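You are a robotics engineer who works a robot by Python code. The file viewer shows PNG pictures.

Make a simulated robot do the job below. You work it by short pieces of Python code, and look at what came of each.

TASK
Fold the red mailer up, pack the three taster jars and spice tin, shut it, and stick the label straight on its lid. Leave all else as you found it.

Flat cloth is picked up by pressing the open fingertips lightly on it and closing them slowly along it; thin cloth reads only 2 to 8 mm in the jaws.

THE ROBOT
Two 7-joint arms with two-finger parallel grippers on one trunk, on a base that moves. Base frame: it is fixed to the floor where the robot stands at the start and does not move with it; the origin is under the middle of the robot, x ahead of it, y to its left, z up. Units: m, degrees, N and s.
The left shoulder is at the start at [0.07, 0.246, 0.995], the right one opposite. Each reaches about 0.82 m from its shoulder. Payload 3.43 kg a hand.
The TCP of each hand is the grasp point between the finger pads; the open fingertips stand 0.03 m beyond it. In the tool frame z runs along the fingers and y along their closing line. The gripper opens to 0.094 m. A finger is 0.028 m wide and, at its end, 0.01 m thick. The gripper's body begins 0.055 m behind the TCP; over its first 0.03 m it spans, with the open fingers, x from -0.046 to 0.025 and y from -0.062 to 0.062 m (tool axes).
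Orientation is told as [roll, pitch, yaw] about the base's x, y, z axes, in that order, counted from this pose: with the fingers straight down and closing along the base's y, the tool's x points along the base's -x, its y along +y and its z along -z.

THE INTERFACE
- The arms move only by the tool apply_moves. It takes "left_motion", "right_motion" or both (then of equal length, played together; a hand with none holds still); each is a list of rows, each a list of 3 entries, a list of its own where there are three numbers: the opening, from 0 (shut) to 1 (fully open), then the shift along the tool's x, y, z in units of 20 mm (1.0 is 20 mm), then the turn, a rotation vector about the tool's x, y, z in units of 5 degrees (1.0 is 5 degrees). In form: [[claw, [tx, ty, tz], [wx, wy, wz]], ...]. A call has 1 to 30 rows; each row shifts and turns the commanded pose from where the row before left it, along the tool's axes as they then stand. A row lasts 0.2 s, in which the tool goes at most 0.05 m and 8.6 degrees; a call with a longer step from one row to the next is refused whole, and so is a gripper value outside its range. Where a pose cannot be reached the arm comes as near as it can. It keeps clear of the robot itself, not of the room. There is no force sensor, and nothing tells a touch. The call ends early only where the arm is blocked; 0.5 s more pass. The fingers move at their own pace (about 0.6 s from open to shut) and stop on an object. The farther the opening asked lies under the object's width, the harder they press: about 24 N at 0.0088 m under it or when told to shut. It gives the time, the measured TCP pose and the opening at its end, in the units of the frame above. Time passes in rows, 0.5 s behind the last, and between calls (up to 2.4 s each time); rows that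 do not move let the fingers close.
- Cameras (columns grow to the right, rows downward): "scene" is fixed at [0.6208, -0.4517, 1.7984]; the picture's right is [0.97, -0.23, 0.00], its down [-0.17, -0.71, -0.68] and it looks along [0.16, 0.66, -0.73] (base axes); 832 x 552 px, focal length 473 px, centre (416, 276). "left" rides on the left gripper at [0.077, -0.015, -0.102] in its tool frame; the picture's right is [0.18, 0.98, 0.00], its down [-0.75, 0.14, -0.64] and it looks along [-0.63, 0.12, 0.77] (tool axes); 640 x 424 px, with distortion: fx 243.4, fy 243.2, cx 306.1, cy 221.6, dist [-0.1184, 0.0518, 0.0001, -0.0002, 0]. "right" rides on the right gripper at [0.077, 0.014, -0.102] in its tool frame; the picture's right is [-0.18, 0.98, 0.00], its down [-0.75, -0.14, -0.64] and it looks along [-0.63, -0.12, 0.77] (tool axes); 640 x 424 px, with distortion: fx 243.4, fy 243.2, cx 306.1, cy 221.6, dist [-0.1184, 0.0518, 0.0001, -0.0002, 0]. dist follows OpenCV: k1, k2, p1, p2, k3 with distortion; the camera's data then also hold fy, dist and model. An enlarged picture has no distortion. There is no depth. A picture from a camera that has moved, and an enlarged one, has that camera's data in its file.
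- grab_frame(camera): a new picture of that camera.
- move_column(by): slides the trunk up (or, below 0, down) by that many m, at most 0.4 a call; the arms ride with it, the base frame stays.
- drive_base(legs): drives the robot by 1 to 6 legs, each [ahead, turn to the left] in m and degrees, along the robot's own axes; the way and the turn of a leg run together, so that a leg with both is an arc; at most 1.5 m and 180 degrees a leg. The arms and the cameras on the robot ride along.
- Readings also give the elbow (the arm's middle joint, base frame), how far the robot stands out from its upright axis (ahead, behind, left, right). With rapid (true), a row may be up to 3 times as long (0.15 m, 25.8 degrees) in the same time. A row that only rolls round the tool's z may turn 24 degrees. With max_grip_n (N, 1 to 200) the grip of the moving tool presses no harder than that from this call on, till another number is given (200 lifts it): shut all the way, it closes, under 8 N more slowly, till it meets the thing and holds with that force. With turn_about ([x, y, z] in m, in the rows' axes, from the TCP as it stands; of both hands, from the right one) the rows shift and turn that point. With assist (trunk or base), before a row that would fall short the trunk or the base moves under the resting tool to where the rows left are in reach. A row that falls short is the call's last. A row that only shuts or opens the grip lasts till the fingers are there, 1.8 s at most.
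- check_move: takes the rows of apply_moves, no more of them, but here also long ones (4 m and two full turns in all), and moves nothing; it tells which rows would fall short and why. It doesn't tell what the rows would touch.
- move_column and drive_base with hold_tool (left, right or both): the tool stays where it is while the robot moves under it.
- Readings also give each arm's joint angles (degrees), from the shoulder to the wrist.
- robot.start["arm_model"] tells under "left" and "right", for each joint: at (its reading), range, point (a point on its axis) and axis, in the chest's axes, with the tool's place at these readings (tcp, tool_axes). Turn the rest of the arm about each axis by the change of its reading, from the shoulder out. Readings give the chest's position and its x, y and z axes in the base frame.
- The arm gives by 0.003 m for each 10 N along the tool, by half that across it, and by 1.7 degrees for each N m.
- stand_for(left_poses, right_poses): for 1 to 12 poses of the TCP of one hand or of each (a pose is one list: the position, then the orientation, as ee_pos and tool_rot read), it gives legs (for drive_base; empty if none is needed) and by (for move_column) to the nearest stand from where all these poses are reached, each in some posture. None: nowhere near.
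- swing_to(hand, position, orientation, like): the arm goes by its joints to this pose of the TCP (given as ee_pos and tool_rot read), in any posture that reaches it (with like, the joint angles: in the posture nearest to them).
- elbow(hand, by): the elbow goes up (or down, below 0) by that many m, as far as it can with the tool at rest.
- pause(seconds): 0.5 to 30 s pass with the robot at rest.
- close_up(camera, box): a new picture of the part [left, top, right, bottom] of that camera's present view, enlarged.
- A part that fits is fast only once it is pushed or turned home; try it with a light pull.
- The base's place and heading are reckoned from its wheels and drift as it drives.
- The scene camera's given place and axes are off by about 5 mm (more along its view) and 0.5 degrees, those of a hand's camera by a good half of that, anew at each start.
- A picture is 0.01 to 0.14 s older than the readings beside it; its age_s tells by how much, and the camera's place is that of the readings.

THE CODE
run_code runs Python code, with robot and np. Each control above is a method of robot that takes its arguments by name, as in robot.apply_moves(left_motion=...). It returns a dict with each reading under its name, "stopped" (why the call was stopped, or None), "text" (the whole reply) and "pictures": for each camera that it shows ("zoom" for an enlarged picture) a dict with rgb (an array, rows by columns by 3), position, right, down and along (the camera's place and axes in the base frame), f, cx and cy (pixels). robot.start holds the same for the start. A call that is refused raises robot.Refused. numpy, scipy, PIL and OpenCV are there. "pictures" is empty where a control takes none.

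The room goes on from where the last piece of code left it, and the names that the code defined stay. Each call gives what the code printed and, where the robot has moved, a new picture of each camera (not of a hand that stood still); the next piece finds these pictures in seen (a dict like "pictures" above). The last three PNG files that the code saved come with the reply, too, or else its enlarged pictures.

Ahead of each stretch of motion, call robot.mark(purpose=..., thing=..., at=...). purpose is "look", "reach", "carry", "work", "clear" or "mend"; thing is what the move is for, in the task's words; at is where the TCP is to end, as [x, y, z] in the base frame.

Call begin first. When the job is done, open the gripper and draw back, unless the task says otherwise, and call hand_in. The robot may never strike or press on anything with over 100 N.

Request:
begin()

```text
The code runs in /workdir/runs/start0.
time: 0.0
left_ee_pos: [0.4547, 0.2121, 1.0563]
left_tool_rot: [-0.1, -0.1, 0.1]
left_finger_gap: 0.0939
left_joint angles: [169.6, 22.1, 24.3, 96.6, 6.4, -100.2, 56.1]
left_elbow: [0.148, 0.3447, 1.2602]
right_ee_pos: [0.3405, -0.1093, 0.9894]
right_tool_rot: [0.0, -0.1, 0.0]
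right_finger_gap: 0.0942
right_joint angles: [169.6, 28.5, 44.7, 122.1, -3.4, -87.0, 79.6]
right_elbow: [0.1398, -0.3645, 1.2495]
trunk travel left (down, up): [-0.575, 0.265]
robot x, y, heading: [-0.0003, 0.0012, 0.0]
stands out: [0.515, 0.272, 0.417, 0.441]
chest position: [-0.0011, -0.0007, 0.9949]
chest axes: [[1.0, 0.0, -0.0001], [0.0, 1.0, 0.0], [0.0001, 0.0, 1.0]]
at 0 s; pictures: scene, right, left
```

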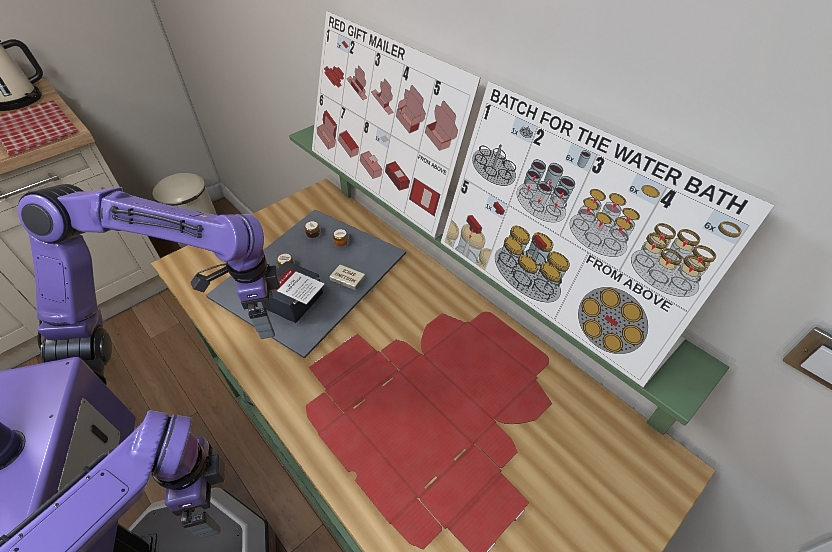

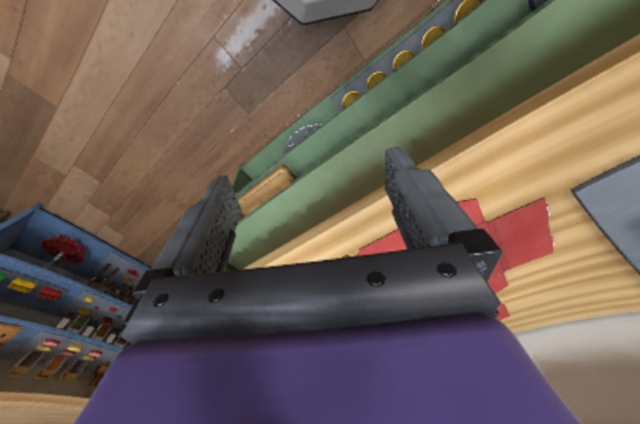

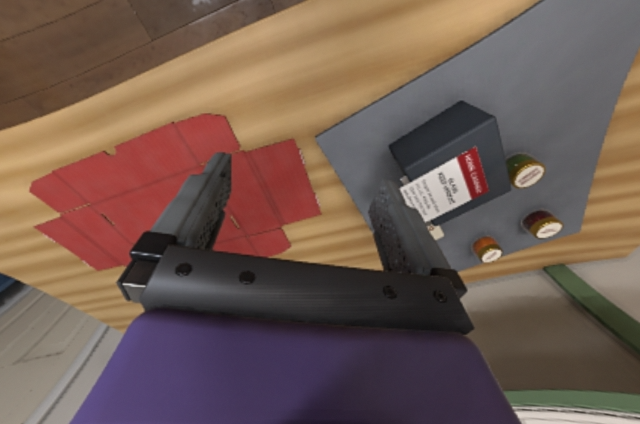

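```python
from PIL import Image
import cv2, json
print(robot.start.keys())
print(robot.start['text'])
def cu(cam, box, name):
    r = robot.close_up(camera=cam, box=box)
    p = r['pictures']['zoom']
    Image.fromarray(p['rgb']).save(name)
    print(name, p['rgb'].shape, {k:v for k,v in p.items() if k!='rgb'})
    return p
z1=cu('scene',[305,5,485,135],'a1.png')
z2=cu('scene',[305,100,475,240],'a2.png')
z3=cu('scene',[200,200,420,360],'a3.png')
```

```text
dict_keys(['stopped', 'text', 'time', 'left_ee_pos', 'left_tool_rot', 'left_finger_gap', 'left_joint angles', 'left_elbow', 'right_ee_pos', 'right_tool_rot', 'right_finger_gap', 'right_joint angles', 'right_elbow', 'trunk travel left (down, up)', 'robot x, y, heading', 'stands out', 'chest position', 'chest axes', 'pictures', 'arm_model'])
time: 0.0
left_ee_pos: [0.4547, 0.2121, 1.0563]
left_tool_rot: [-0.1, -0.1, 0.1]
left_finger_gap: 0.0939
left_joint angles: [169.6, 22.1, 24.3, 96.6, 6.4, -100.2, 56.1]
left_elbow: [0.148, 0.3447, 1.2602]
right_ee_pos: [0.3405, -0.1093, 0.9894]
right_tool_rot: [0.0, -0.1, 0.0]
right_finger_gap: 0.0942
right_joint angles: [169.6, 28.5, 44.7, 122.1, -3.4, -87.0, 79.6]
right_elbow: [0.1398, -0.3645, 1.2495]
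trunk travel left (down, up): [-0.575, 0.265]
robot x, y, heading: [-0.0003, 0.0012, 0.0]
stands out: [0.515, 0.272, 0.417, 0.441]
chest position: [-0.0011, -0.0007, 0.9949]
chest axes: [[1.0, 0.0, -0.0001], [0.0, 1.0, 0.0], [0.0001, 0.0, 1.0]]
a1.png (552, 832, 3) {'position': array([ 0.6208, -0.4517,  1.7984]), 'right': array([ 0.9726, -0.2324,  0.    ]), 'down': array([-0.1699, -0.7109, -0.6824]), 'along': array([ 0.1586,  0.6638, -0.7309]), 'f': 2009.5, 'cx': 505.2, 'cy': 1150.7, 'age_s': 0.029}
a2.png (552, 832, 3) {'position': array([ 0.6208, -0.4517,  1.7984]), 'right': array([ 0.9726, -0.2324,  0.    ]), 'down': array([-0.1699, -0.7109, -0.6824]), 'along': array([ 0.1586,  0.6638, -0.7309]), 'f': 1865.9, 'cx': 518.5, 'cy': 693.9, 'age_s': 0.029}
a3.png (552, 832, 3) {'position': array([ 0.6208, -0.4517,  1.7984]), 'right': array([ 0.9726, -0.2324,  0.    ]), 'down': array([-0.1699, -0.7109, -0.6824]), 'along': array([ 0.1586,  0.6638, -0.7309]), 'f': 1632.7, 'cx': 781.7, 'cy': 262.2, 'age_s': 0.029}
at 0 s; pictures: a1.png, a2.png, a3.png
```

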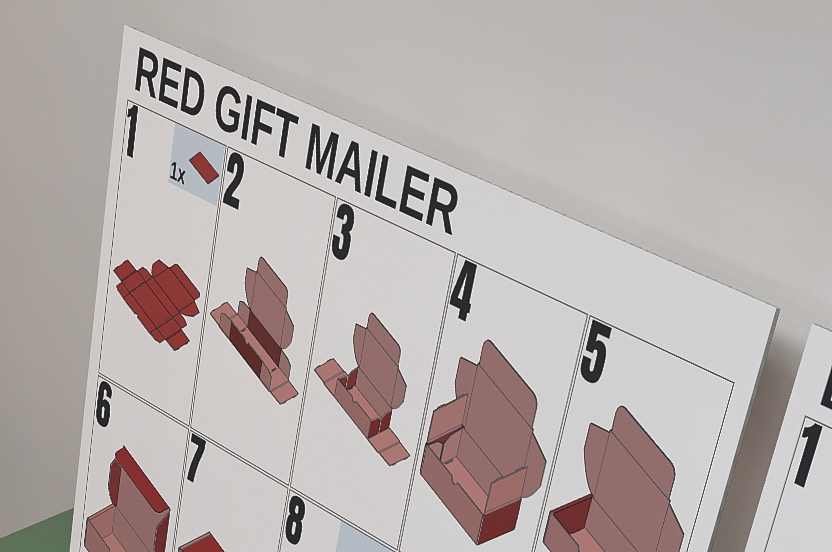

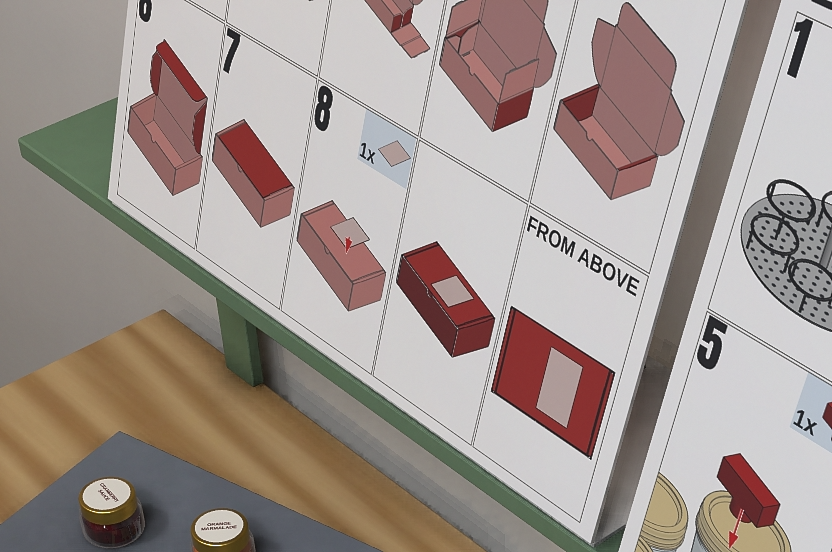

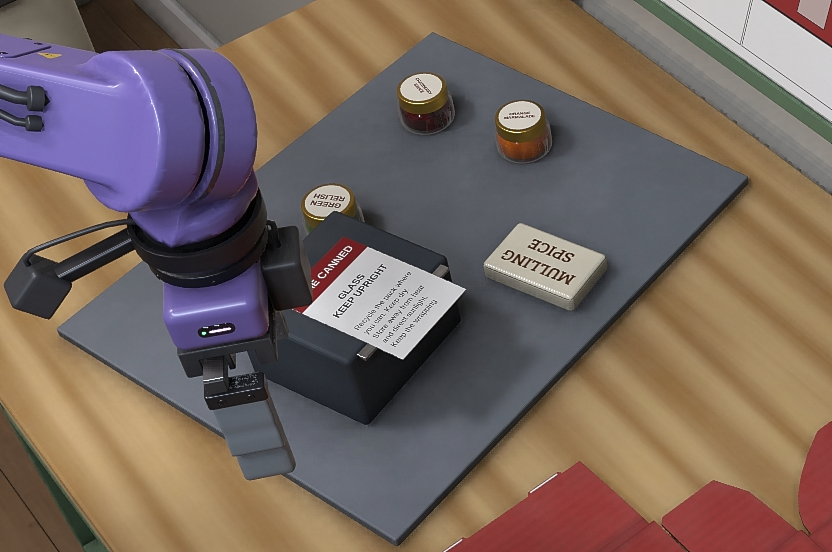

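```python
z=cu('scene',[318,55,398,120],'a1.png')
z=cu('scene',[385,75,470,155],'a2.png')
z=cu('scene',[310,105,400,185],'a3.png')
```

```text
a1.png (552, 832, 3) {'position': array([ 0.6208, -0.4517,  1.7984]), 'right': array([ 0.9726, -0.2324,  0.    ]), 'down': array([-0.1699, -0.7109, -0.6824]), 'along': array([ 0.1586,  0.6638, -0.7309]), 'f': 4019.0, 'cx': 908.6, 'cy': 1876.8, 'age_s': 0.029}
a2.png (552, 832, 3) {'position': array([ 0.6208, -0.4517,  1.7984]), 'right': array([ 0.9726, -0.2324,  0.    ]), 'down': array([-0.1699, -0.7109, -0.6824]), 'along': array([ 0.1586,  0.6638, -0.7309]), 'f': 3265.4, 'cx': 336.6, 'cy': 1386.9, 'age_s': 0.029}
a3.png (552, 832, 3) {'position': array([ 0.6208, -0.4517,  1.7984]), 'right': array([ 0.9726, -0.2324,  0.    ]), 'down': array([-0.1699, -0.7109, -0.6824]), 'along': array([ 0.1586,  0.6638, -0.7309]), 'f': 3265.4, 'cx': 836.9, 'cy': 1179.9, 'age_s': 0.029}
at 0 s; pictures: a1.png, a2.png, a3.png
```

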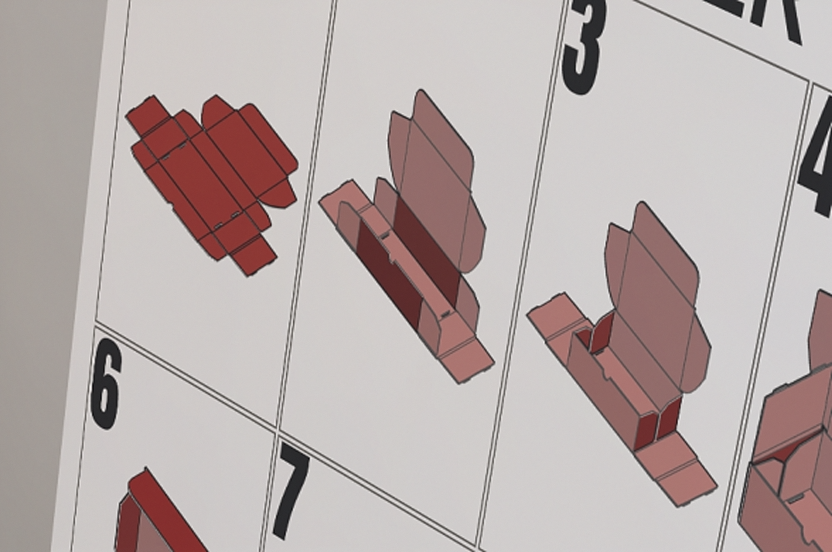

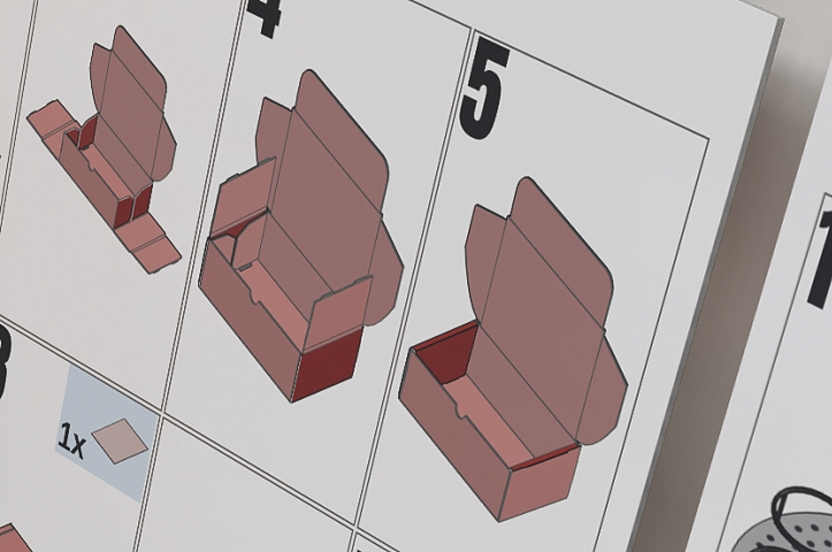

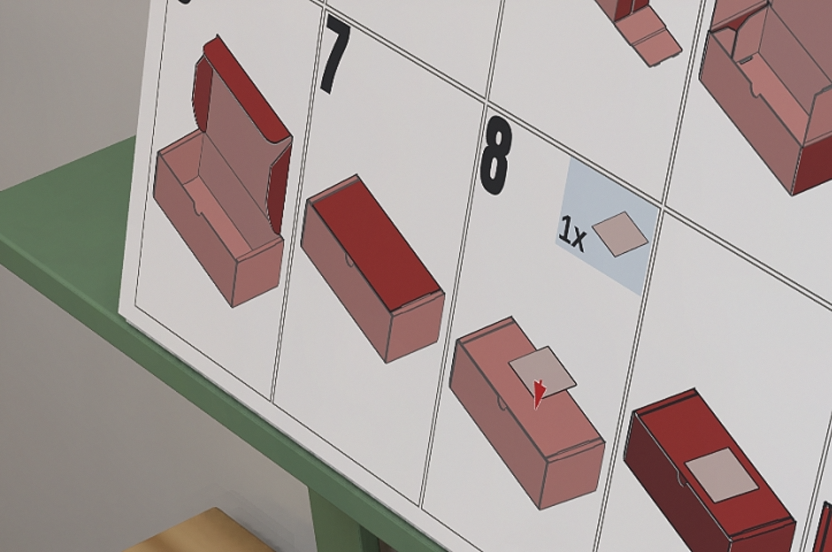

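```python
z=cu('scene',[270,295,590,552],'a1.png')
z=cu('scene',[295,320,445,440],'a2.png')
z=cu('scene',[385,420,555,552],'a3.png')
print(json.dumps(robot.start['arm_model'],default=lambda o:o.tolist()))
```

```text
a1.png (552, 832, 3) {'position': array([ 0.6208, -0.4517,  1.7984]), 'right': array([ 0.9726, -0.2324,  0.    ]), 'down': array([-0.1699, -0.7109, -0.6824]), 'along': array([ 0.1586,  0.6638, -0.7309]), 'f': 1016.5, 'cx': 385.9, 'cy': -40.8, 'age_s': 0.029}
a2.png (552, 832, 3) {'position': array([ 0.6208, -0.4517,  1.7984]), 'right': array([ 0.9726, -0.2324,  0.    ]), 'down': array([-0.1699, -0.7109, -0.6824]), 'along': array([ 0.1586,  0.6638, -0.7309]), 'f': 2176.9, 'cx': 627.6, 'cy': -202.4, 'age_s': 0.029}
a3.png (552, 832, 3) {'position': array([ 0.6208, -0.4517,  1.7984]), 'right': array([ 0.9726, -0.2324,  0.    ]), 'down': array([-0.1699, -0.7109, -0.6824]), 'along': array([ 0.1586,  0.6638, -0.7309]), 'f': 1979.0, 'cx': 190.2, 'cy': -602.2, 'age_s': 0.029}
{"left": {"at": [169.6, 22.12, 24.29, 96.59, 6.35, -100.18, 56.06], "range": [[-66.0, 170.0], [-23.0, 147.0], [-147.0, 147.0], [2.0, 144.0], [-164.0, 164.0], [-164.0, 164.0], [-172.0, 172.0]], "point": [[0.0699, 0.177, 0.0001], [0.0699, 0.2463, 0.0001], [0.0844, 0.279, 0.0792], [0.1457, 0.344, 0.2636], [0.25, 0.3086, 0.2779], [0.4545, 0.2127, 0.2514], [0.4546, 0.2127, 0.1964]], "axis": [[0.0, -1.0, 0.0], [-0.9836, 0.0, 0.1804], [-0.1672, -0.3765, -0.9112], [0.3426, 0.8444, -0.4117], [-0.8992, 0.4217, 0.1166], [-0.7185, -0.4842, 0.4993], [-0.0012, 0.0, 1.0]], "slides": [false, false, false, false, false, false, false], "tcp": [0.4548, 0.2127, 0.0614], "tool_axes": [[-1.0, -0.0009, -0.0012], [-0.0009, 1.0, 0.0], [0.0012, 0.0, -1.0]]}, "right": {"at": [169.6, 28.45, 44.68, 122.09, -3.35, -87.0, 79.57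], "range": [[-66.0, 170.0], [-23.0, 147.0], [-147.0, 147.0], [2.0, 144.0], [-164.0, 164.0], [-164.0, 164.0], [-172.0, 172.0]], "point": [[0.0699, -0.1771, 0.0001], [0.0699, -0.2463, 0.0001], [0.0837, -0.2877, 0.0752], [0.1384, -0.3659, 0.2564], [0.2142, -0.285, 0.2504], [0.3415, -0.1083, 0.1847], [0.3415, -0.1083, 0.1297]], "axis": [[0.0, -1.0, 0.0], [0.9836, 0.0, -0.1804], [0.1586, -0.4764, 0.8648], [-0.6304, 0.6252, 0.4601], [0.5595, 0.7768, -0.2889], [0.8521, -0.1557, -0.4997], [0.0006, 0.0002, -1.0]], "slides": [false, false, false, false, false, false, false], "tcp": [0.3416, -0.1083, -0.0053], "tool_axes": [[-1.0, -0.0011, -0.0006], [-0.0011, 1.0, 0.0002], [0.0006, 0.0002, -1.0]]}}
at 0 s; pictures: a1.png, a2.png, a3.png
```

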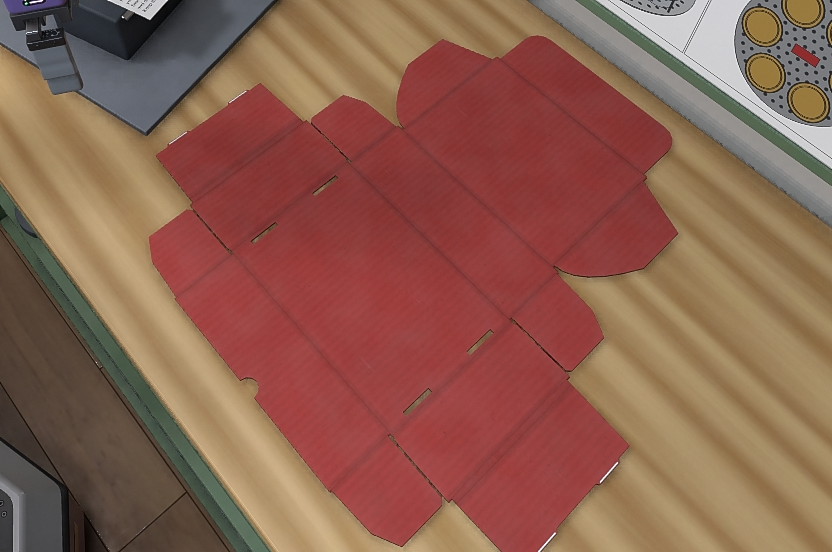

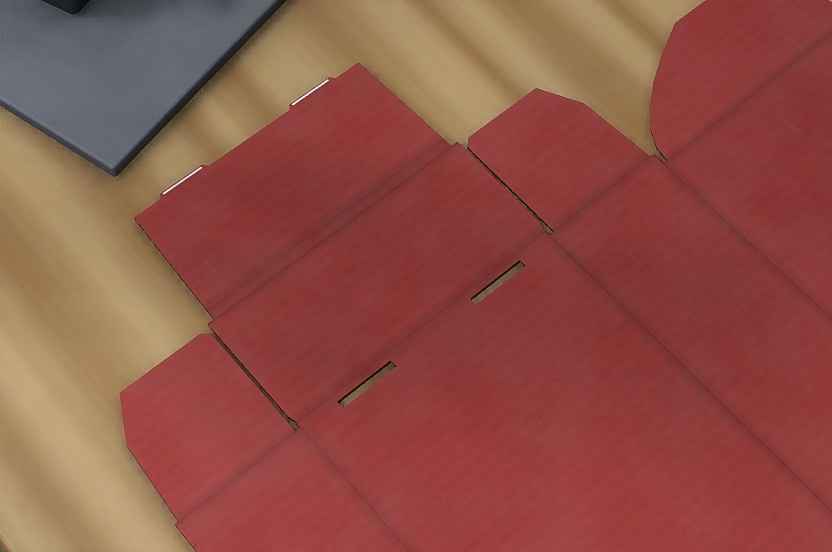

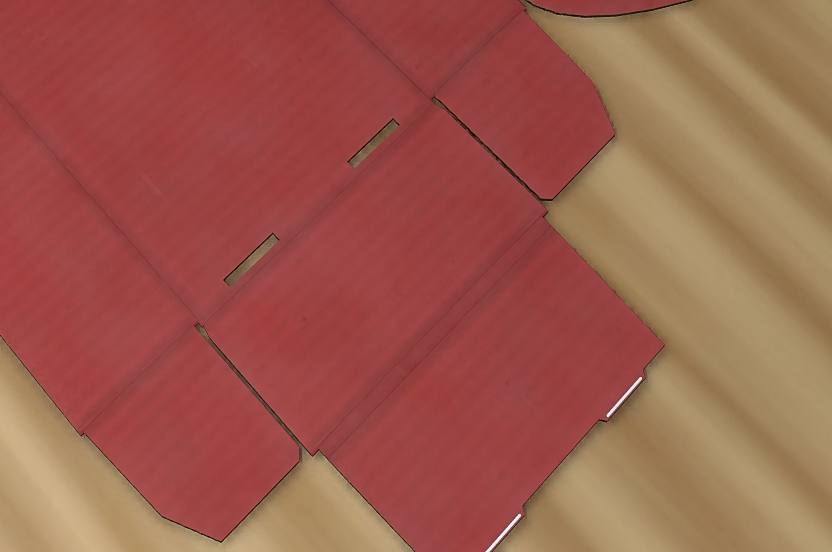

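```python
S0=robot.start['pictures']
for k,p in S0.items(): print(k,{a:b for a,b in p.items() if a!='rgb'})
zl1=cu('left',[20,90,340,300],'a1.png')
zl2=cu('left',[370,80,600,280],'a2.png')
zr1=cu('right',[340,160,640,340],'a3.png')
```

```text
scene {'position': array([ 0.6208, -0.4517,  1.7984]), 'right': array([ 0.9726, -0.2324,  0.    ]), 'down': array([-0.1699, -0.7109, -0.6824]), 'along': array([ 0.1586,  0.6638, -0.7309]), 'f': 473.2, 'cx': 416.0, 'cy': 276.0, 'age_s': 0.029}
right {'position': array([ 0.2657, -0.0931,  1.0906]), 'right': array([1.837e-01, 9.830e-01, 7.000e-04]), 'down': array([ 0.7537, -0.1413,  0.6419]), 'along': array([ 0.6311, -0.1174, -0.7668]), 'f': 243.4, 'cx': 306.1, 'cy': 221.6, 'fy': 243.2, 'dist': array([-1.184e-01,  5.180e-02,  1.000e-04, -2.000e-04,  0.000e+00]), 'model': 'radial', 'age_s': 0.016}
left {'position': array([0.3772, 0.197 , 1.1579]), 'right': array([-0.185 ,  0.9827, -0.0011]), 'down': array([0.7523, 0.1424, 0.6433]), 'along': array([ 0.6323,  0.1182, -0.7657]), 'f': 243.4, 'cx': 306.1, 'cy': 221.6, 'fy': 243.2, 'dist': array([-1.184e-01,  5.180e-02,  1.000e-04, -2.000e-04,  0.000e+00]), 'model': 'radial', 'age_s': 0.038}
a1.png (422, 640, 3) {'position': array([0.3772, 0.197 , 1.1579]), 'right': array([-0.185 ,  0.9827, -0.0011]), 'down': array([0.7523, 0.1424, 0.6433]), 'along': array([ 0.6323,  0.1182, -0.7657]), 'f': 460.2, 'cx': 573.7, 'cy': 264.5, 'age_s': 0.038}
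a2.png (422, 640, 3) {'position': array([0.3772, 0.197 , 1.1579]), 'right': array([-0.185 ,  0.9827, -0.0011]), 'down': array([0.7523, 0.1424, 0.6433]), 'along': array([ 0.6323,  0.1182, -0.7657]), 'f': 481.0, 'cx': -50.9, 'cy': 300.1, 'age_s': 0.038}
a3.png (422, 640, 3) {'position': array([ 0.2657, -0.0931,  1.0906]), 'right': array([1.837e-01, 9.830e-01, 7.000e-04]), 'down': array([ 0.7537, -0.1413,  0.6419]), 'along': array([ 0.6311, -0.1174, -0.7668]), 'f': 502.7, 'cx': -70.5, 'cy': 147.7, 'age_s': 0.016}
at 0 s; pictures: a1.png, a2.png, a3.png
```

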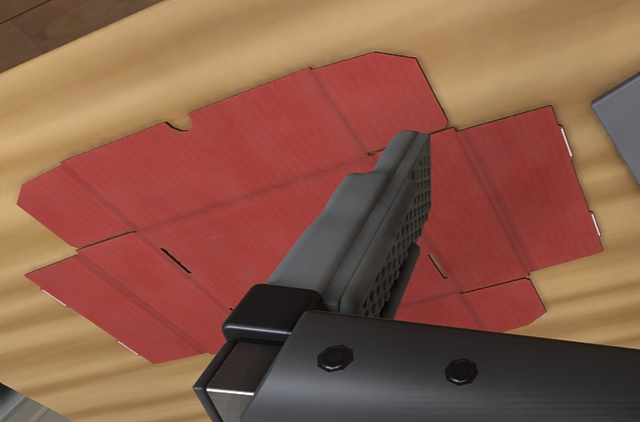

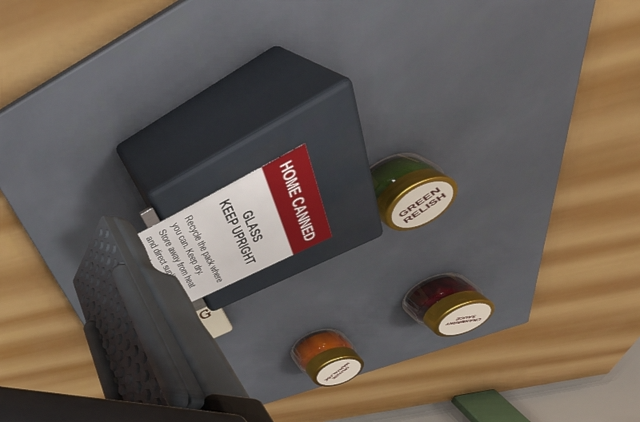

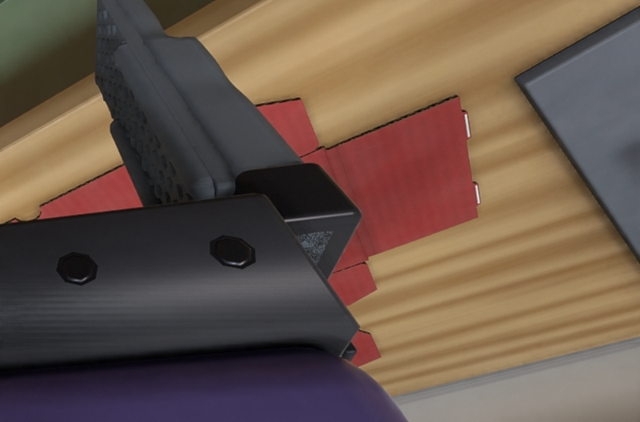

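```python
def ray(p,uv):
    u,v=uv
    if 'dist' in p:
        K=np.array([[p['f'],0,p['cx']],[0,p.get('fy',p['f']),p['cy']],[0,0,1]])
        n=cv2.undistortPointsIter(np.array([[[u,v]]],float),K,np.array(p['dist']),None,None,(cv2.TERM_CRITERIA_COUNT|cv2.TERM_CRITERIA_EPS,100,1e-9))[0,0]
        x,y=n
    else:
        x=(u-p['cx'])/p['f']; y=(v-p['cy'])/p['f']
    d=np.array(p['along'])+x*np.array(p['right'])+y*np.array(p['down'])
    return np.array(p['position']),d/np.linalg.norm(d)
def onz(p,uv,z):
    o,d=ray(p,uv); return o+d*(z-o[2])/d[2]
def tri(obs):
    A=np.zeros((3,3));b=np.zeros(3)
    rs=[ray(p,uv) for p,uv in obs]
    for o,d in rs:
        M=np.eye(3)-np.outer(d,d);A+=M;b+=M@o
    X=np.linalg.solve(A,b)
    return X,[round(float(np.linalg.norm(np.cross(X-o,d))),4) for o,d in rs]
def proj(p,X):
    X=np.atleast_2d(X)-np.array(p['position'])
    x=X@p['right']/(X@p['along']); y=X@p['down']/(X@p['along'])
    if 'dist' in p:
        k1,k2,p1,p2,k3=p['dist']; r2=x*x+y*y; s=1+k1*r2+k2*r2*r2
        x,y=x*s+2*p1*x*y+p2*(r2+2*x*x), y*s+p1*(r2+2*y*y)+2*p2*x*y
    return np.stack([x*p['f']+p['cx'],y*p.get('fy',p['f'])+p['cy']],1)
np.set_printoptions(precision=4,suppress=True,linewidth=160)
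def Z(cam,box):
    return robot.close_up(camera=cam,box=box)['pictures']['zoom']
sa=Z('scene',[270,295,590,552]); sb=Z('scene',[295,320,445,440]); sc=Z('scene',[385,420,555,552]); sd=Z('scene',[200,200,420,360])
print('L inner front', tri([(sb,(135,217)),(zl1,(551,105)),(zr1,(458,96))]))
print('L inner back', tri([(sb,(359,63)),(zl1,(603,251)),(zr1,(478,217))]))
print('mat corner', tri([(sb,(116,170)),(zl1,(592,103)),(zr1,(516,78))]))
print('front wall left top', tri([(sb,(176,524)),(zl1,(310,68))]))
print('front wall right top', tri([(sc,(81,434)),(zl1,(62,162))]))
print('R inner back', tri([(sc,(665,346)),(zl1,(153,363))]))
print('R fl corner', tri([(sc,(200,325)),(zl1,(136,232))]))
print('green',tri([(sd,(328,199)),(zl2,(422,205))]))
print('cran',tri([(sd,(422,87)),(zl2,(466,319))]))
print('orange',tri([(sd,(520,114)),(zl2,(339,371))]))
Image.fromarray(sa['rgb']).save('a1.png')
```

```text
L inner front (array([0.51  , 0.2065, 0.8192]), [0.0038, 0.0033, 0.0034])
L inner back (array([0.6391, 0.2766, 0.8192]), [0.0032, 0.004, 0.0034])
mat corner (array([0.5025, 0.2368, 0.8191]), [0.004, 0.0036, 0.0032])
front wall left top (array([0.5162, 0.0326, 0.8177]), [0.0028, 0.0028])
front wall right top (array([ 0.632 , -0.1791,  0.8176]), [0.0036, 0.0036])
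R inner back (array([ 0.9042, -0.2076,  0.8188]), [0.0051, 0.0051])
R fl corner (array([ 0.6959, -0.1468,  0.8199]), [0.0035, 0.0035])
green (array([0.4803, 0.56  , 0.8531]), [0.0018, 0.0018])
cran (array([0.5675, 0.6835, 0.8534]), [0.0012, 0.0012])
orange (array([0.6469, 0.625 , 0.854 ]), [0.0028, 0.0028])
at 0 s; pictures: a1.png
```

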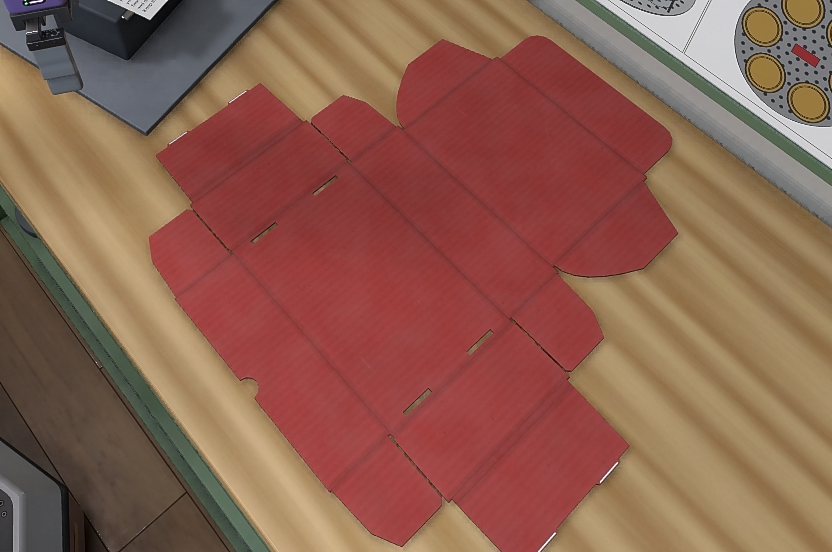

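```python
def ortho(p,origin,ex,ey,xr,yr,res):
    xs=np.arange(xr[0],xr[1],res); ys=np.arange(yr[1],yr[0],-res)
    X,Y=np.meshgrid(xs,ys)
    P=np.array(origin)+X.reshape(-1,1)*np.array(ex)+Y.reshape(-1,1)*np.array(ey)
    uv=proj(p,P).reshape(X.shape+(2,)).astype(np.float32)
    return cv2.remap(p['rgb'],uv[...,0],uv[...,1],cv2.INTER_LINEAR)
zt=0.818
pts={'fl':(sb,(299,427)),'bl':(sb,(549,231)),'fr':(sc,(201,324)),'br':(sc,(434,98)),
'Lin_f':(sb,(135,217)),'Lin_b':(sb,(359,63)),'Rin_b':(sc,(665,346)),'ftl':(sb,(176,524)),'ftr':(sc,(81,434)),
'Lout_f':(sb,(208,324)),'Lout_b':(sb,(458,143)),'Rout_f':(sc,(313,456)),'Rout_b':(sc,(548,212))}
W={k:onz(p,uv,zt) for k,(p,uv) in pts.items()}
for k,v in W.items(): print(k,v)
for a,b in [('fl','fr'),('bl','br'),('fl','bl'),('fr','br'),('Lin_b','Rin_b'),('ftl','ftr')]:
    d=W[b]-W[a]; print(a,b,np.linalg.norm(d),np.degrees(np.arctan2(d[1],d[0])))
c=(W['fl']+W['fr']+W['bl']+W['br'])/4; print(c)
th=np.radians(-61.3)
ex=np.array([np.cos(th),np.sin(th),0]); ey=np.array([-np.sin(th),np.cos(th),0])
im=ortho(sa,c,ex,ey,(-0.32,0.32),(-0.2,0.4),0.0005)
for x in np.arange(-0.3,0.31,0.05):
    u=int((x+0.32)/0.0005); cv2.line(im,(u,0),(u,12),(0,0,255),1); cv2.putText(im,'%d'%round(x*1000),(u-12,26),0,0.4,(0,0,255),1)
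for y in np.arange(-0.15,0.4,0.05):
    v=int((0.4-y)/0.0005); cv2.line(im,(0,v),(12,v),(0,0,255),1); cv2.putText(im,'%d'%round(y*1000),(14,v+4),0,0.4,(0,0,255),1)
Image.fromarray(im).save('a1.png')
sfull=Z('scene',[0,0,832,552])
im=ortho(S0['scene'],c,ex,ey,(-0.9,0.7),(-0.5,0.6),0.0015)
Image.fromarray(im).save('a2.png')
```

```text
fl [0.5814 0.0694 0.818 ]
bl [0.7222 0.1485 0.818 ]
fr [ 0.6996 -0.1438  0.818 ]
br [ 0.8409 -0.0649  0.818 ]
Lin_f [0.5137 0.207  0.818 ]
Lin_b [0.6423 0.2779 0.818 ]
Rin_b [ 0.9086 -0.2039  0.818 ]
ftl [0.5187 0.0339 0.818 ]
ftr [ 0.6352 -0.1775  0.818 ]
Lout_f [0.5442 0.1356 0.818 ]
Lout_b [0.6861 0.2132 0.818 ]
Rout_f [ 0.7354 -0.2108  0.818 ]
Rout_b [ 0.8772 -0.1326  0.818 ]
fl fr 0.24378524531560966 -60.99377679170023
bl br 0.24420096860417606 -60.916735844743826
fl bl 0.1615620753238167 29.333316751689033
fr br 0.1618885929232014 29.185600458699007
Lin_b Rin_b 0.5504049840545744 -61.0681215230518
ftl ftr 0.2413383705647414 -61.130778268235986
[0.711  0.0023 0.818 ]
at 0 s; pictures: a1.png, a2.png
```

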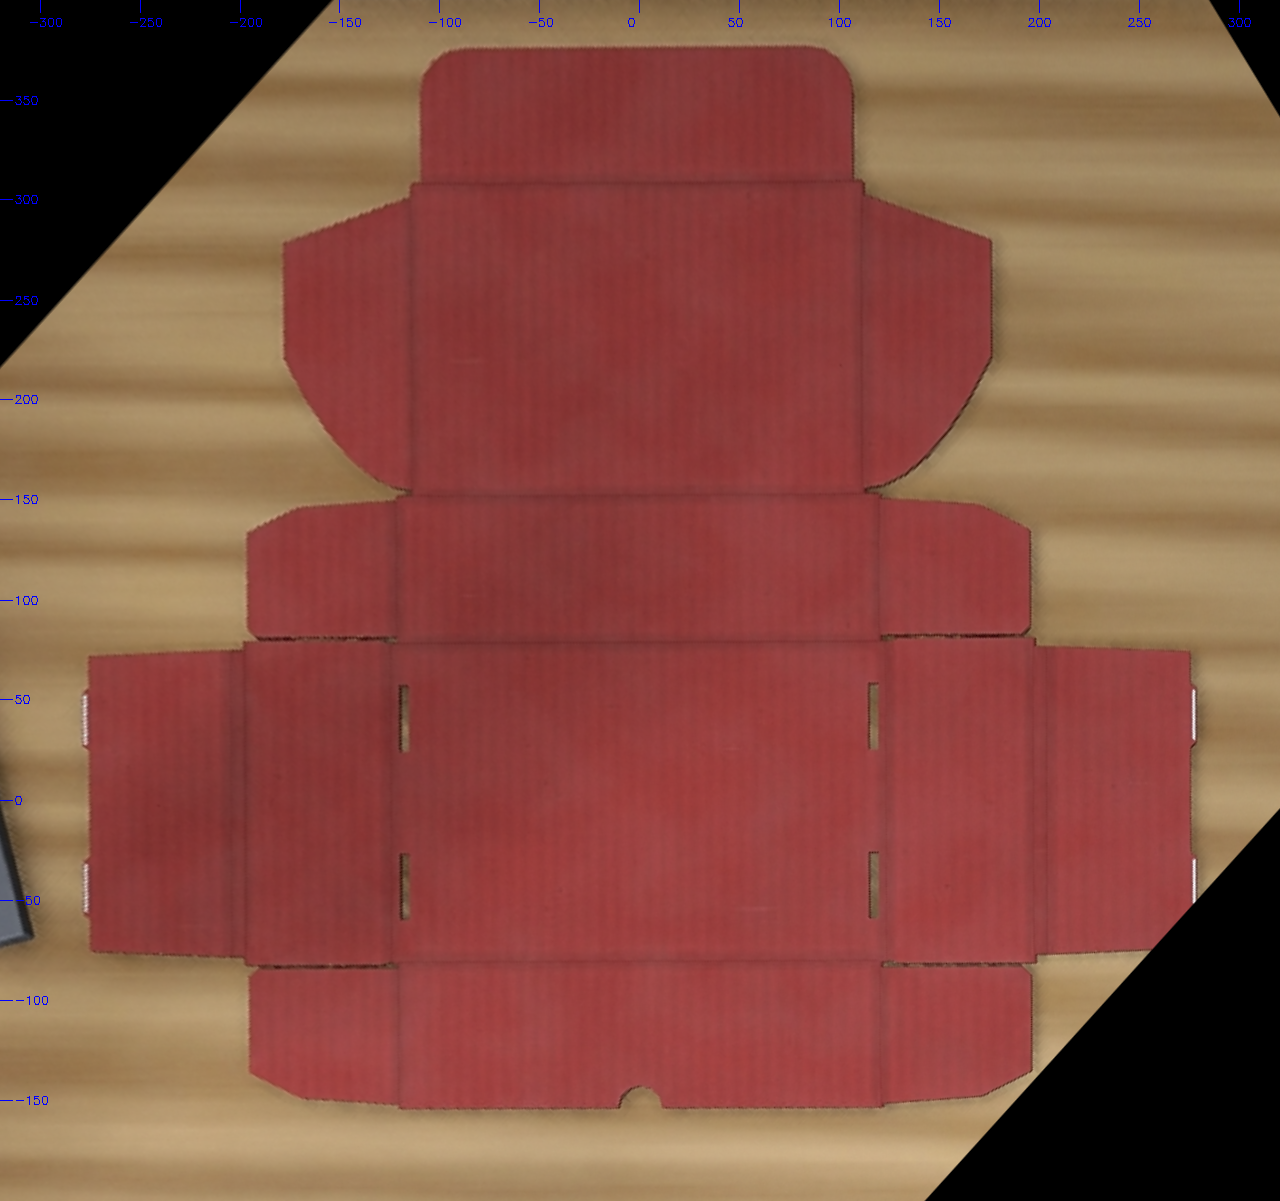

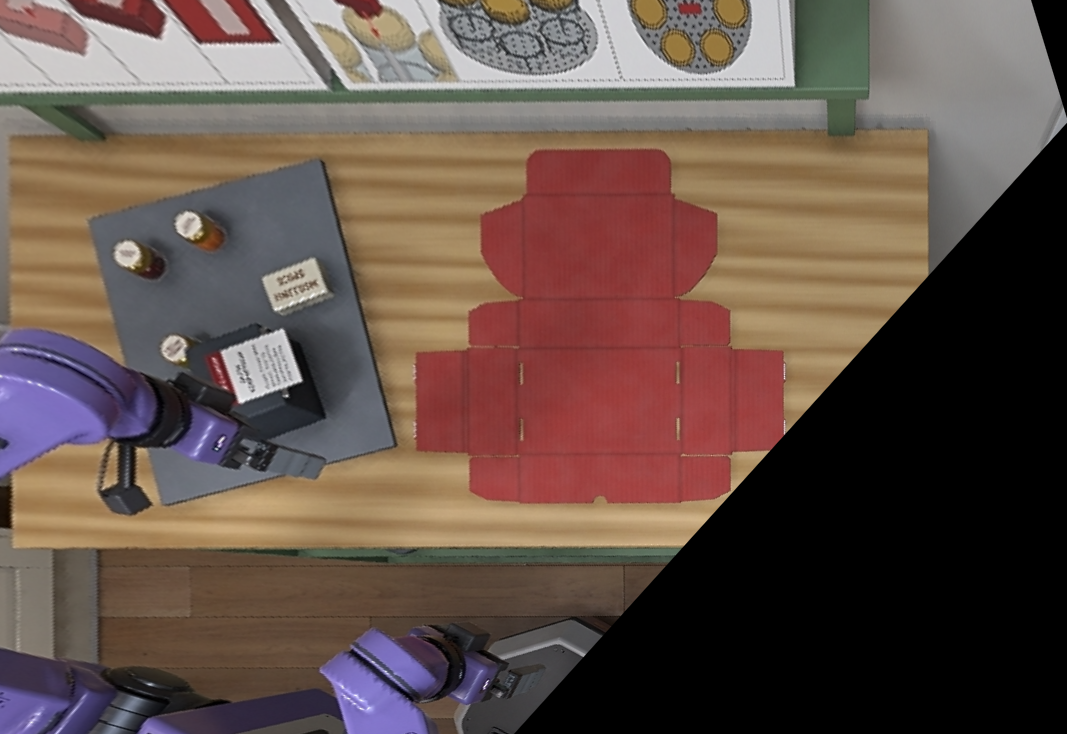

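```python
import time
se=Z('scene',[250,250,370,330]); Image.fromarray(se['rgb']).save('a1.png')
sf=Z('scene',[350,120,460,230]); Image.fromarray(sf['rgb']).save('a2.png')
sg=Z('scene',[440,340,570,440]); Image.fromarray(sg['rgb']).save('a3.png')
```

```text
at 0 s; pictures: a1.png, a2.png, a3.png
```

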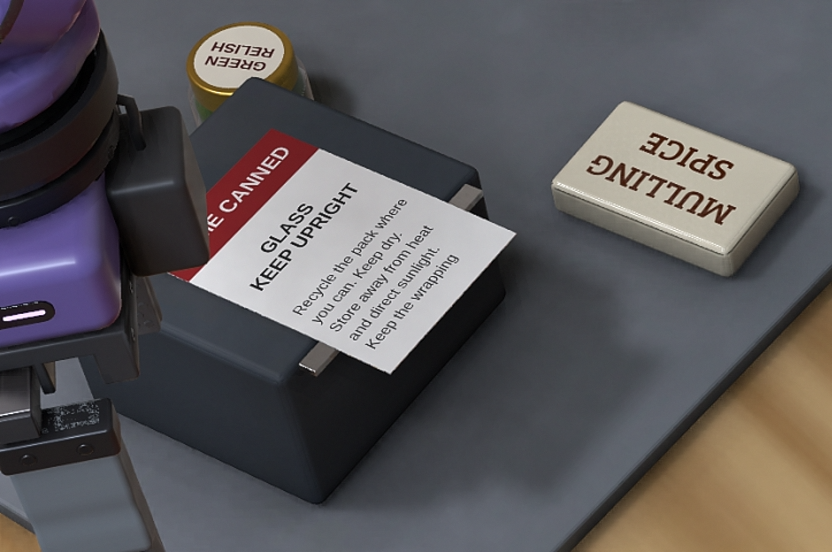

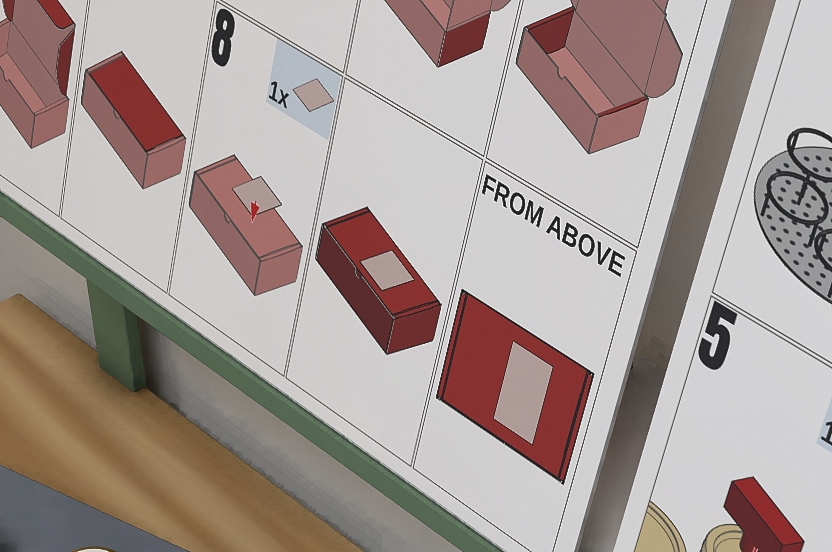

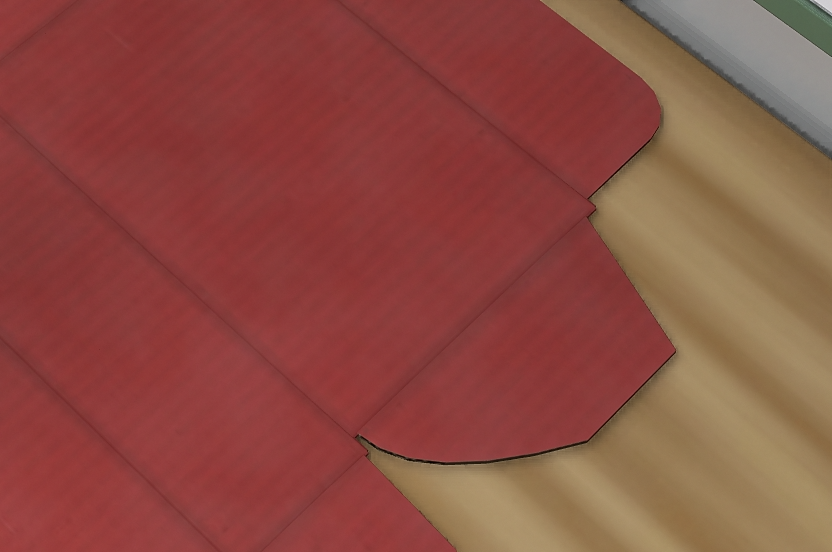

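```python
th=np.radians(-61.0)
ex=np.array([np.cos(th),np.sin(th),0]); ey=np.array([-np.sin(th),np.cos(th),0]); ez=np.array([0,0,1.])
C0=c.copy()
def toB(P,o=None): 
    o=C0 if o is None else o
    d=np.array(P)-o; return np.array([d@ex,d@ey,d[2]])
sc0=S0['scene']
for z in [0.9,0.95,1.0,1.05,1.1,1.15]:
    print(z,[toB(onz(sc0,uv,z)) for uv in [(289,135),(686,421),(728,366)]])
print('table',[toB(onz(sc0,uv,0.816)) for uv in [(151,263),(326,179),(714,469),(358,549)]])
sh=Z('scene',[600,310,780,500]); Image.fromarray(sh['rgb']).save('a1.png')
sh2=Z('scene',[80,400,380,552]); Image.fromarray(sh2['rgb']).save('a2.png')
sh3=Z('left',[440,220,640,424]); Image.fromarray(sh3['rgb']).save('a3.png')
```

```text
0.9 [array([-1.0865,  0.3982,  0.082 ]), array([0.3979, 0.3991, 0.082 ]), array([0.3991, 0.5917, 0.082 ])]
0.95 [array([-1.0064,  0.3594,  0.132 ]), array([0.3954, 0.3603, 0.132 ]), array([0.3965, 0.5421, 0.132 ])]
1.0 [array([-0.9262,  0.3206,  0.182 ]), array([0.3929, 0.3214, 0.182 ]), array([0.394 , 0.4925, 0.182 ])]
1.05 [array([-0.8461,  0.2818,  0.232 ]), array([0.3905, 0.2826, 0.232 ]), array([0.3914, 0.443 , 0.232 ])]
1.1 [array([-0.766,  0.243,  0.282]), array([0.388 , 0.2437, 0.282 ]), array([0.3889, 0.3934, 0.282 ])]
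1.15 [array([-0.6858,  0.2042,  0.332 ]), array([0.3855, 0.2049, 0.332 ]), array([0.3864, 0.3438, 0.332 ])]
table [array([-0.8832, -0.2151, -0.002 ]), array([-0.881 ,  0.4012, -0.002 ]), array([ 0.4909,  0.4058, -0.002 ]), array([ 0.1129, -0.2243, -0.002 ])]
at 0 s; pictures: a1.png, a2.png, a3.png
```

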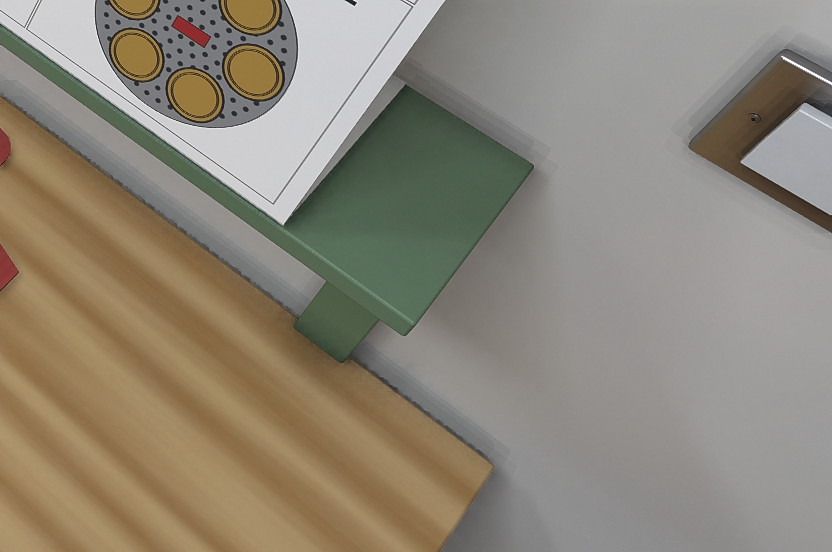

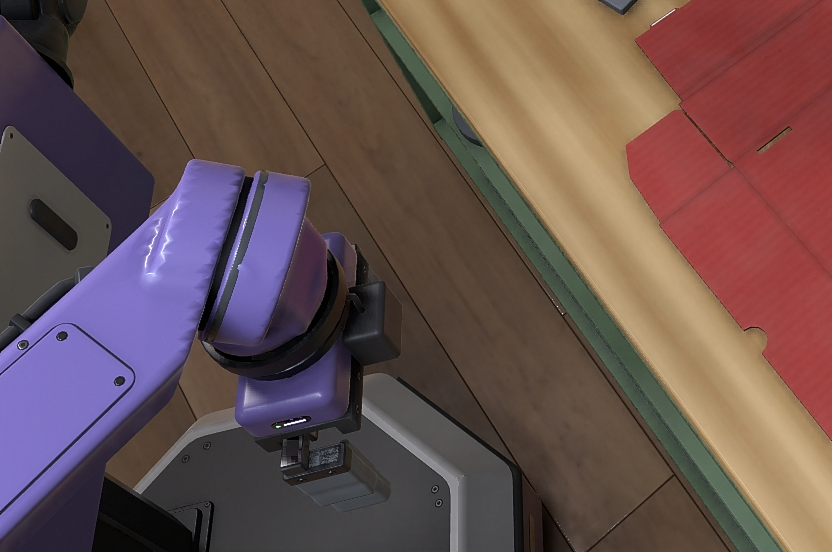

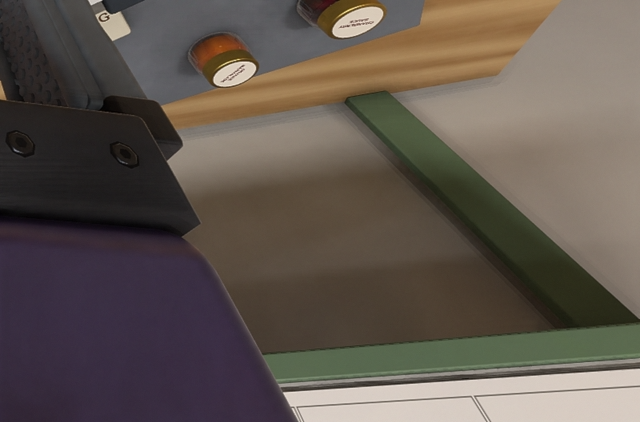

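```python
f1=Z('right',[370,135,470,235]); Image.fromarray(f1['rgb']).save('a1.png')
f2=Z('scene',[225,270,305,350]); Image.fromarray(f2['rgb']).save('a2.png')
f3=Z('right',[150,160,270,280]); Image.fromarray(f3['rgb']).save('a3.png')
for z in [0.1,0.2,0.3]:
    print(z,[onz(sh2,uv,z) for uv in [(398,378),(520,468),(522,550),(215,412)]])
print([onz(S0['right'],uv,0.2) for uv in [(300,23),(372,10),(275,0)]])
from scipy.spatial.transform import Rotation as Rot, Slerp
from scipy.optimize import least_squares
AM=robot.start['arm_model']
def fk(side,q,full=False):
    m=AM[side]; R=np.eye(3); t=np.zeros(3); pts=[]
    for i in range(7):
        a=np.array(m['axis'][i]); a=a/np.linalg.norm(a); p=np.array(m['point'][i])
        pts.append(R@p+t)
        Ri=Rot.from_rotvec(a*np.radians(q[i]-m['at'][i])).as_matrix()
        t=t+R@(p-Ri@p); R=R@Ri
    tcp=R@np.array(m['tcp'])+t; Rt=R@np.array(m['tool_axes']).T
    return (tcp,Rt,np.array(pts)) if full else (tcp,Rt)
print(fk('left',[0]*7,True)); print(fk('right',[0]*7,True))
```

```text
0.1 [array([0.108 , 0.2647, 0.1   ]), array([0.2534, 0.1237, 0.1   ]), array([0.2535, 0.0345, 0.1   ]), array([-0.1086,  0.2752,  0.1   ])]
0.2 [array([0.1382, 0.2225, 0.2   ]), array([0.275 , 0.0898, 0.2   ]), array([0.2751, 0.0059, 0.2   ]), array([-0.0656,  0.2324,  0.2   ])]
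0.3 [array([0.1684, 0.1803, 0.3   ]), array([0.2966, 0.0559, 0.3   ]), array([ 0.2968, -0.0227,  0.3   ]), array([-0.0227,  0.1896,  0.3   ])]
[array([ 0.2464, -0.107 ,  0.2   ]), array([0.2541, 0.1023, 0.2   ]), array([ 0.1829, -0.1658,  0.2   ])]
(array([ 0.07  ,  0.2462, -0.8139]), array([[-1.    ,  0.0001,  0.0002],
       [ 0.0001,  1.    , -0.0001],
       [-0.0002, -0.0001, -1.    ]]), array([[ 0.0699,  0.177 ,  0.0001],
       [ 0.0699,  0.2463,  0.0001],
       [ 0.0699,  0.2463, -0.0867],
       [ 0.0403,  0.2463, -0.2895],
       [ 0.0699,  0.2462, -0.3965],
       [ 0.0699,  0.2462, -0.6239],
       [ 0.07  ,  0.2462, -0.6789]]))
(array([ 0.07  , -0.2464, -0.8139]), array([[-1.    , -0.0002,  0.0002],
       [-0.0002,  1.    , -0.0001],
       [-0.0002, -0.    , -1.    ]]), array([[ 0.0699, -0.1771,  0.0001],
       [ 0.0699, -0.2463,  0.0001],
       [ 0.0699, -0.2463, -0.0868],
       [ 0.0402, -0.2463, -0.2894],
       [ 0.0699, -0.2463, -0.3964],
       [ 0.07  , -0.2463, -0.6239],
       [ 0.07  , -0.2463, -0.6789]]))
at 0 s; pictures: a1.png, a2.png, a3.png
```

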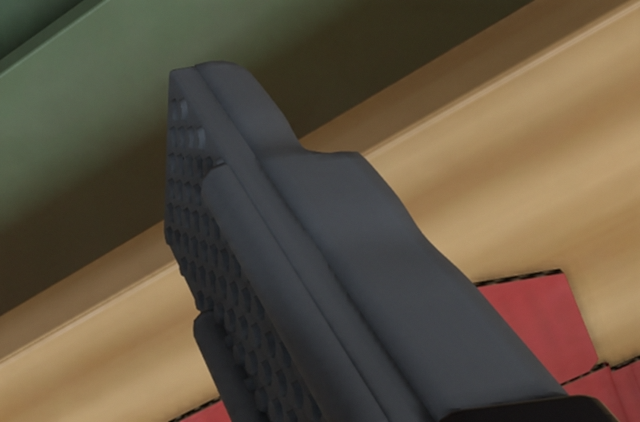

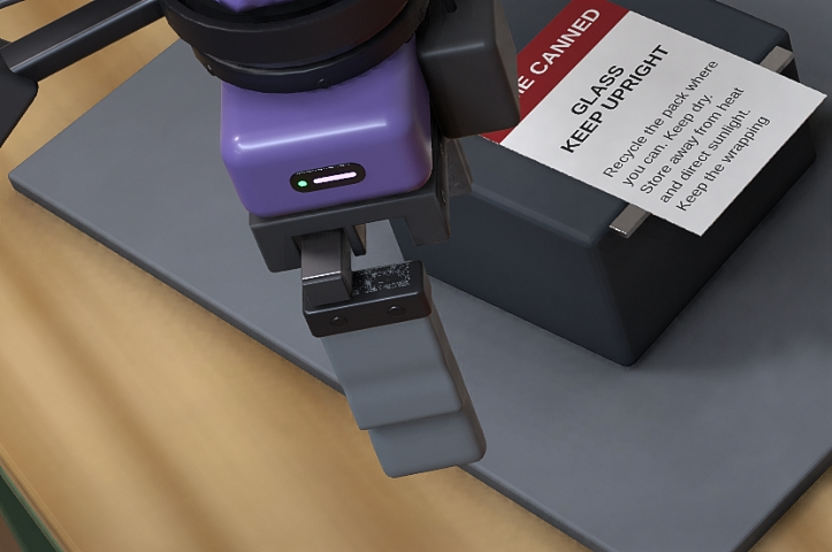

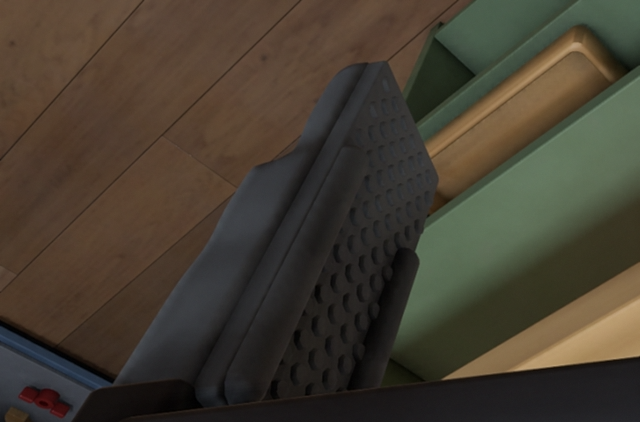

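```python
R0=np.diag([-1.,1,-1])
def Rof(rpy): return Rot.from_euler('xyz',rpy,degrees=True).as_matrix()@R0
def rpyof(R): return Rot.from_matrix(R@R0.T).as_euler('xyz',degrees=True)
st=robot.start
pR=np.array(st['right_ee_pos']); RR=Rof(st['right_tool_rot'])
def ontool(p,uv,P,R,ax,val):
    o,d=ray(p,uv); o=R.T@(o-P); d=R.T@d
    return o+d*(val-o[ax])/d[ax]
for uv in [(170,68),(235,63),(305,152),(358,153),(430,245),(565,397)]: print('f1',ontool(f1,uv,pR,RR,0,0.014))
for uv in [(386,61),(352,65),(295,152),(255,167),(205,250),(115,383)]: print('f3',ontool(f3,uv,pR,RR,0,0.014))
print('blue shelf',[toB(onz(S0['right'],uv,z)) for uv,z in [((40,205),0),((0,222),0),((150,265),0),((40,205),0.5)]])
print('kitchen',[toB(onz(sc0,uv,z)) for uv,z in [((165,282),0),((0,370),0),((92,135),0.9),((0,172),0.9)]])
print('robot',toB([0,0,0]))
mat=np.array([toB(onz(sd,uv,0.822)) for uv in [(398,540),(748,178),(433,33),(58,331)]]); print(mat)
print('lower frame',[toB(onz(sh2,uv,z)) for uv in [(432,127),(690,470)] for z in (0.1,0.3,0.5)])
print('lower frame r',[toB(onz(S0['right'],uv,z)) for uv in [(243,164),(440,2)] for z in (0.1,0.3,0.5)])
g=Z('scene',[170,220,300,345]); Image.fromarray(g['rgb']).save('a1.png')
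g2=Z('right',[200,0,560,240]); Image.fromarray(g2['rgb']).save('a2.png')
```

```text
f1 [0.014  0.0499 0.0259]
f1 [0.014  0.0579 0.0241]
f1 [ 0.014   0.058  -0.0012]
f1 [ 0.014   0.063  -0.0032]
f1 [ 0.014   0.0624 -0.0218]
f1 [ 0.014   0.0628 -0.0439]
f3 [ 0.014  -0.0429  0.0257]
f3 [ 0.014  -0.0495  0.0265]
f3 [ 0.014  -0.0508  0.0003]
f3 [ 0.014  -0.0564 -0.0021]
f3 [ 0.014  -0.056  -0.0208]
f3 [ 0.014  -0.0568 -0.0429]
blue shelf [array([ 1.5724, -0.8276, -0.818 ]), array([ 1.8981, -0.9277, -0.818 ]), array([ 1.5817, -0.1366, -0.818 ]), array([ 0.7908, -0.6479, -0.318 ])]
kitchen [array([-1.7252, -0.1462, -0.818 ]), array([-1.701 , -0.8931, -0.818 ]), array([-1.5649, -0.125 ,  0.082 ]), array([-1.5264, -0.4225,  0.082 ])]
robot [-0.3427 -0.623  -0.818 ]
[[-0.3043 -0.0648  0.004 ]
 [-0.4121  0.3616  0.004 ]
 [-0.759   0.2731  0.004 ]
 [-0.6493 -0.1542  0.004 ]]
lower frame [array([-0.8079, -0.2025, -0.718 ]), array([-0.6712, -0.2139, -0.518 ]), array([-0.5344, -0.2252, -0.318 ]), array([-0.1894, -0.1931, -0.718 ]), array([-0.1255, -0.2056, -0.518 ]), array([-0.0616, -0.218 , -0.318 ])]
lower frame r [array([ 0.3986, -0.2362, -0.718 ]), array([ 0.2913, -0.2765, -0.518 ]), array([ 0.1841, -0.3168, -0.318 ]), array([-0.5032, -0.2222, -0.718 ]), array([-0.4283, -0.2653, -0.518 ]), array([-0.3535, -0.3084, -0.318 ])]
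at 0 s; pictures: a1.png, a2.png
```

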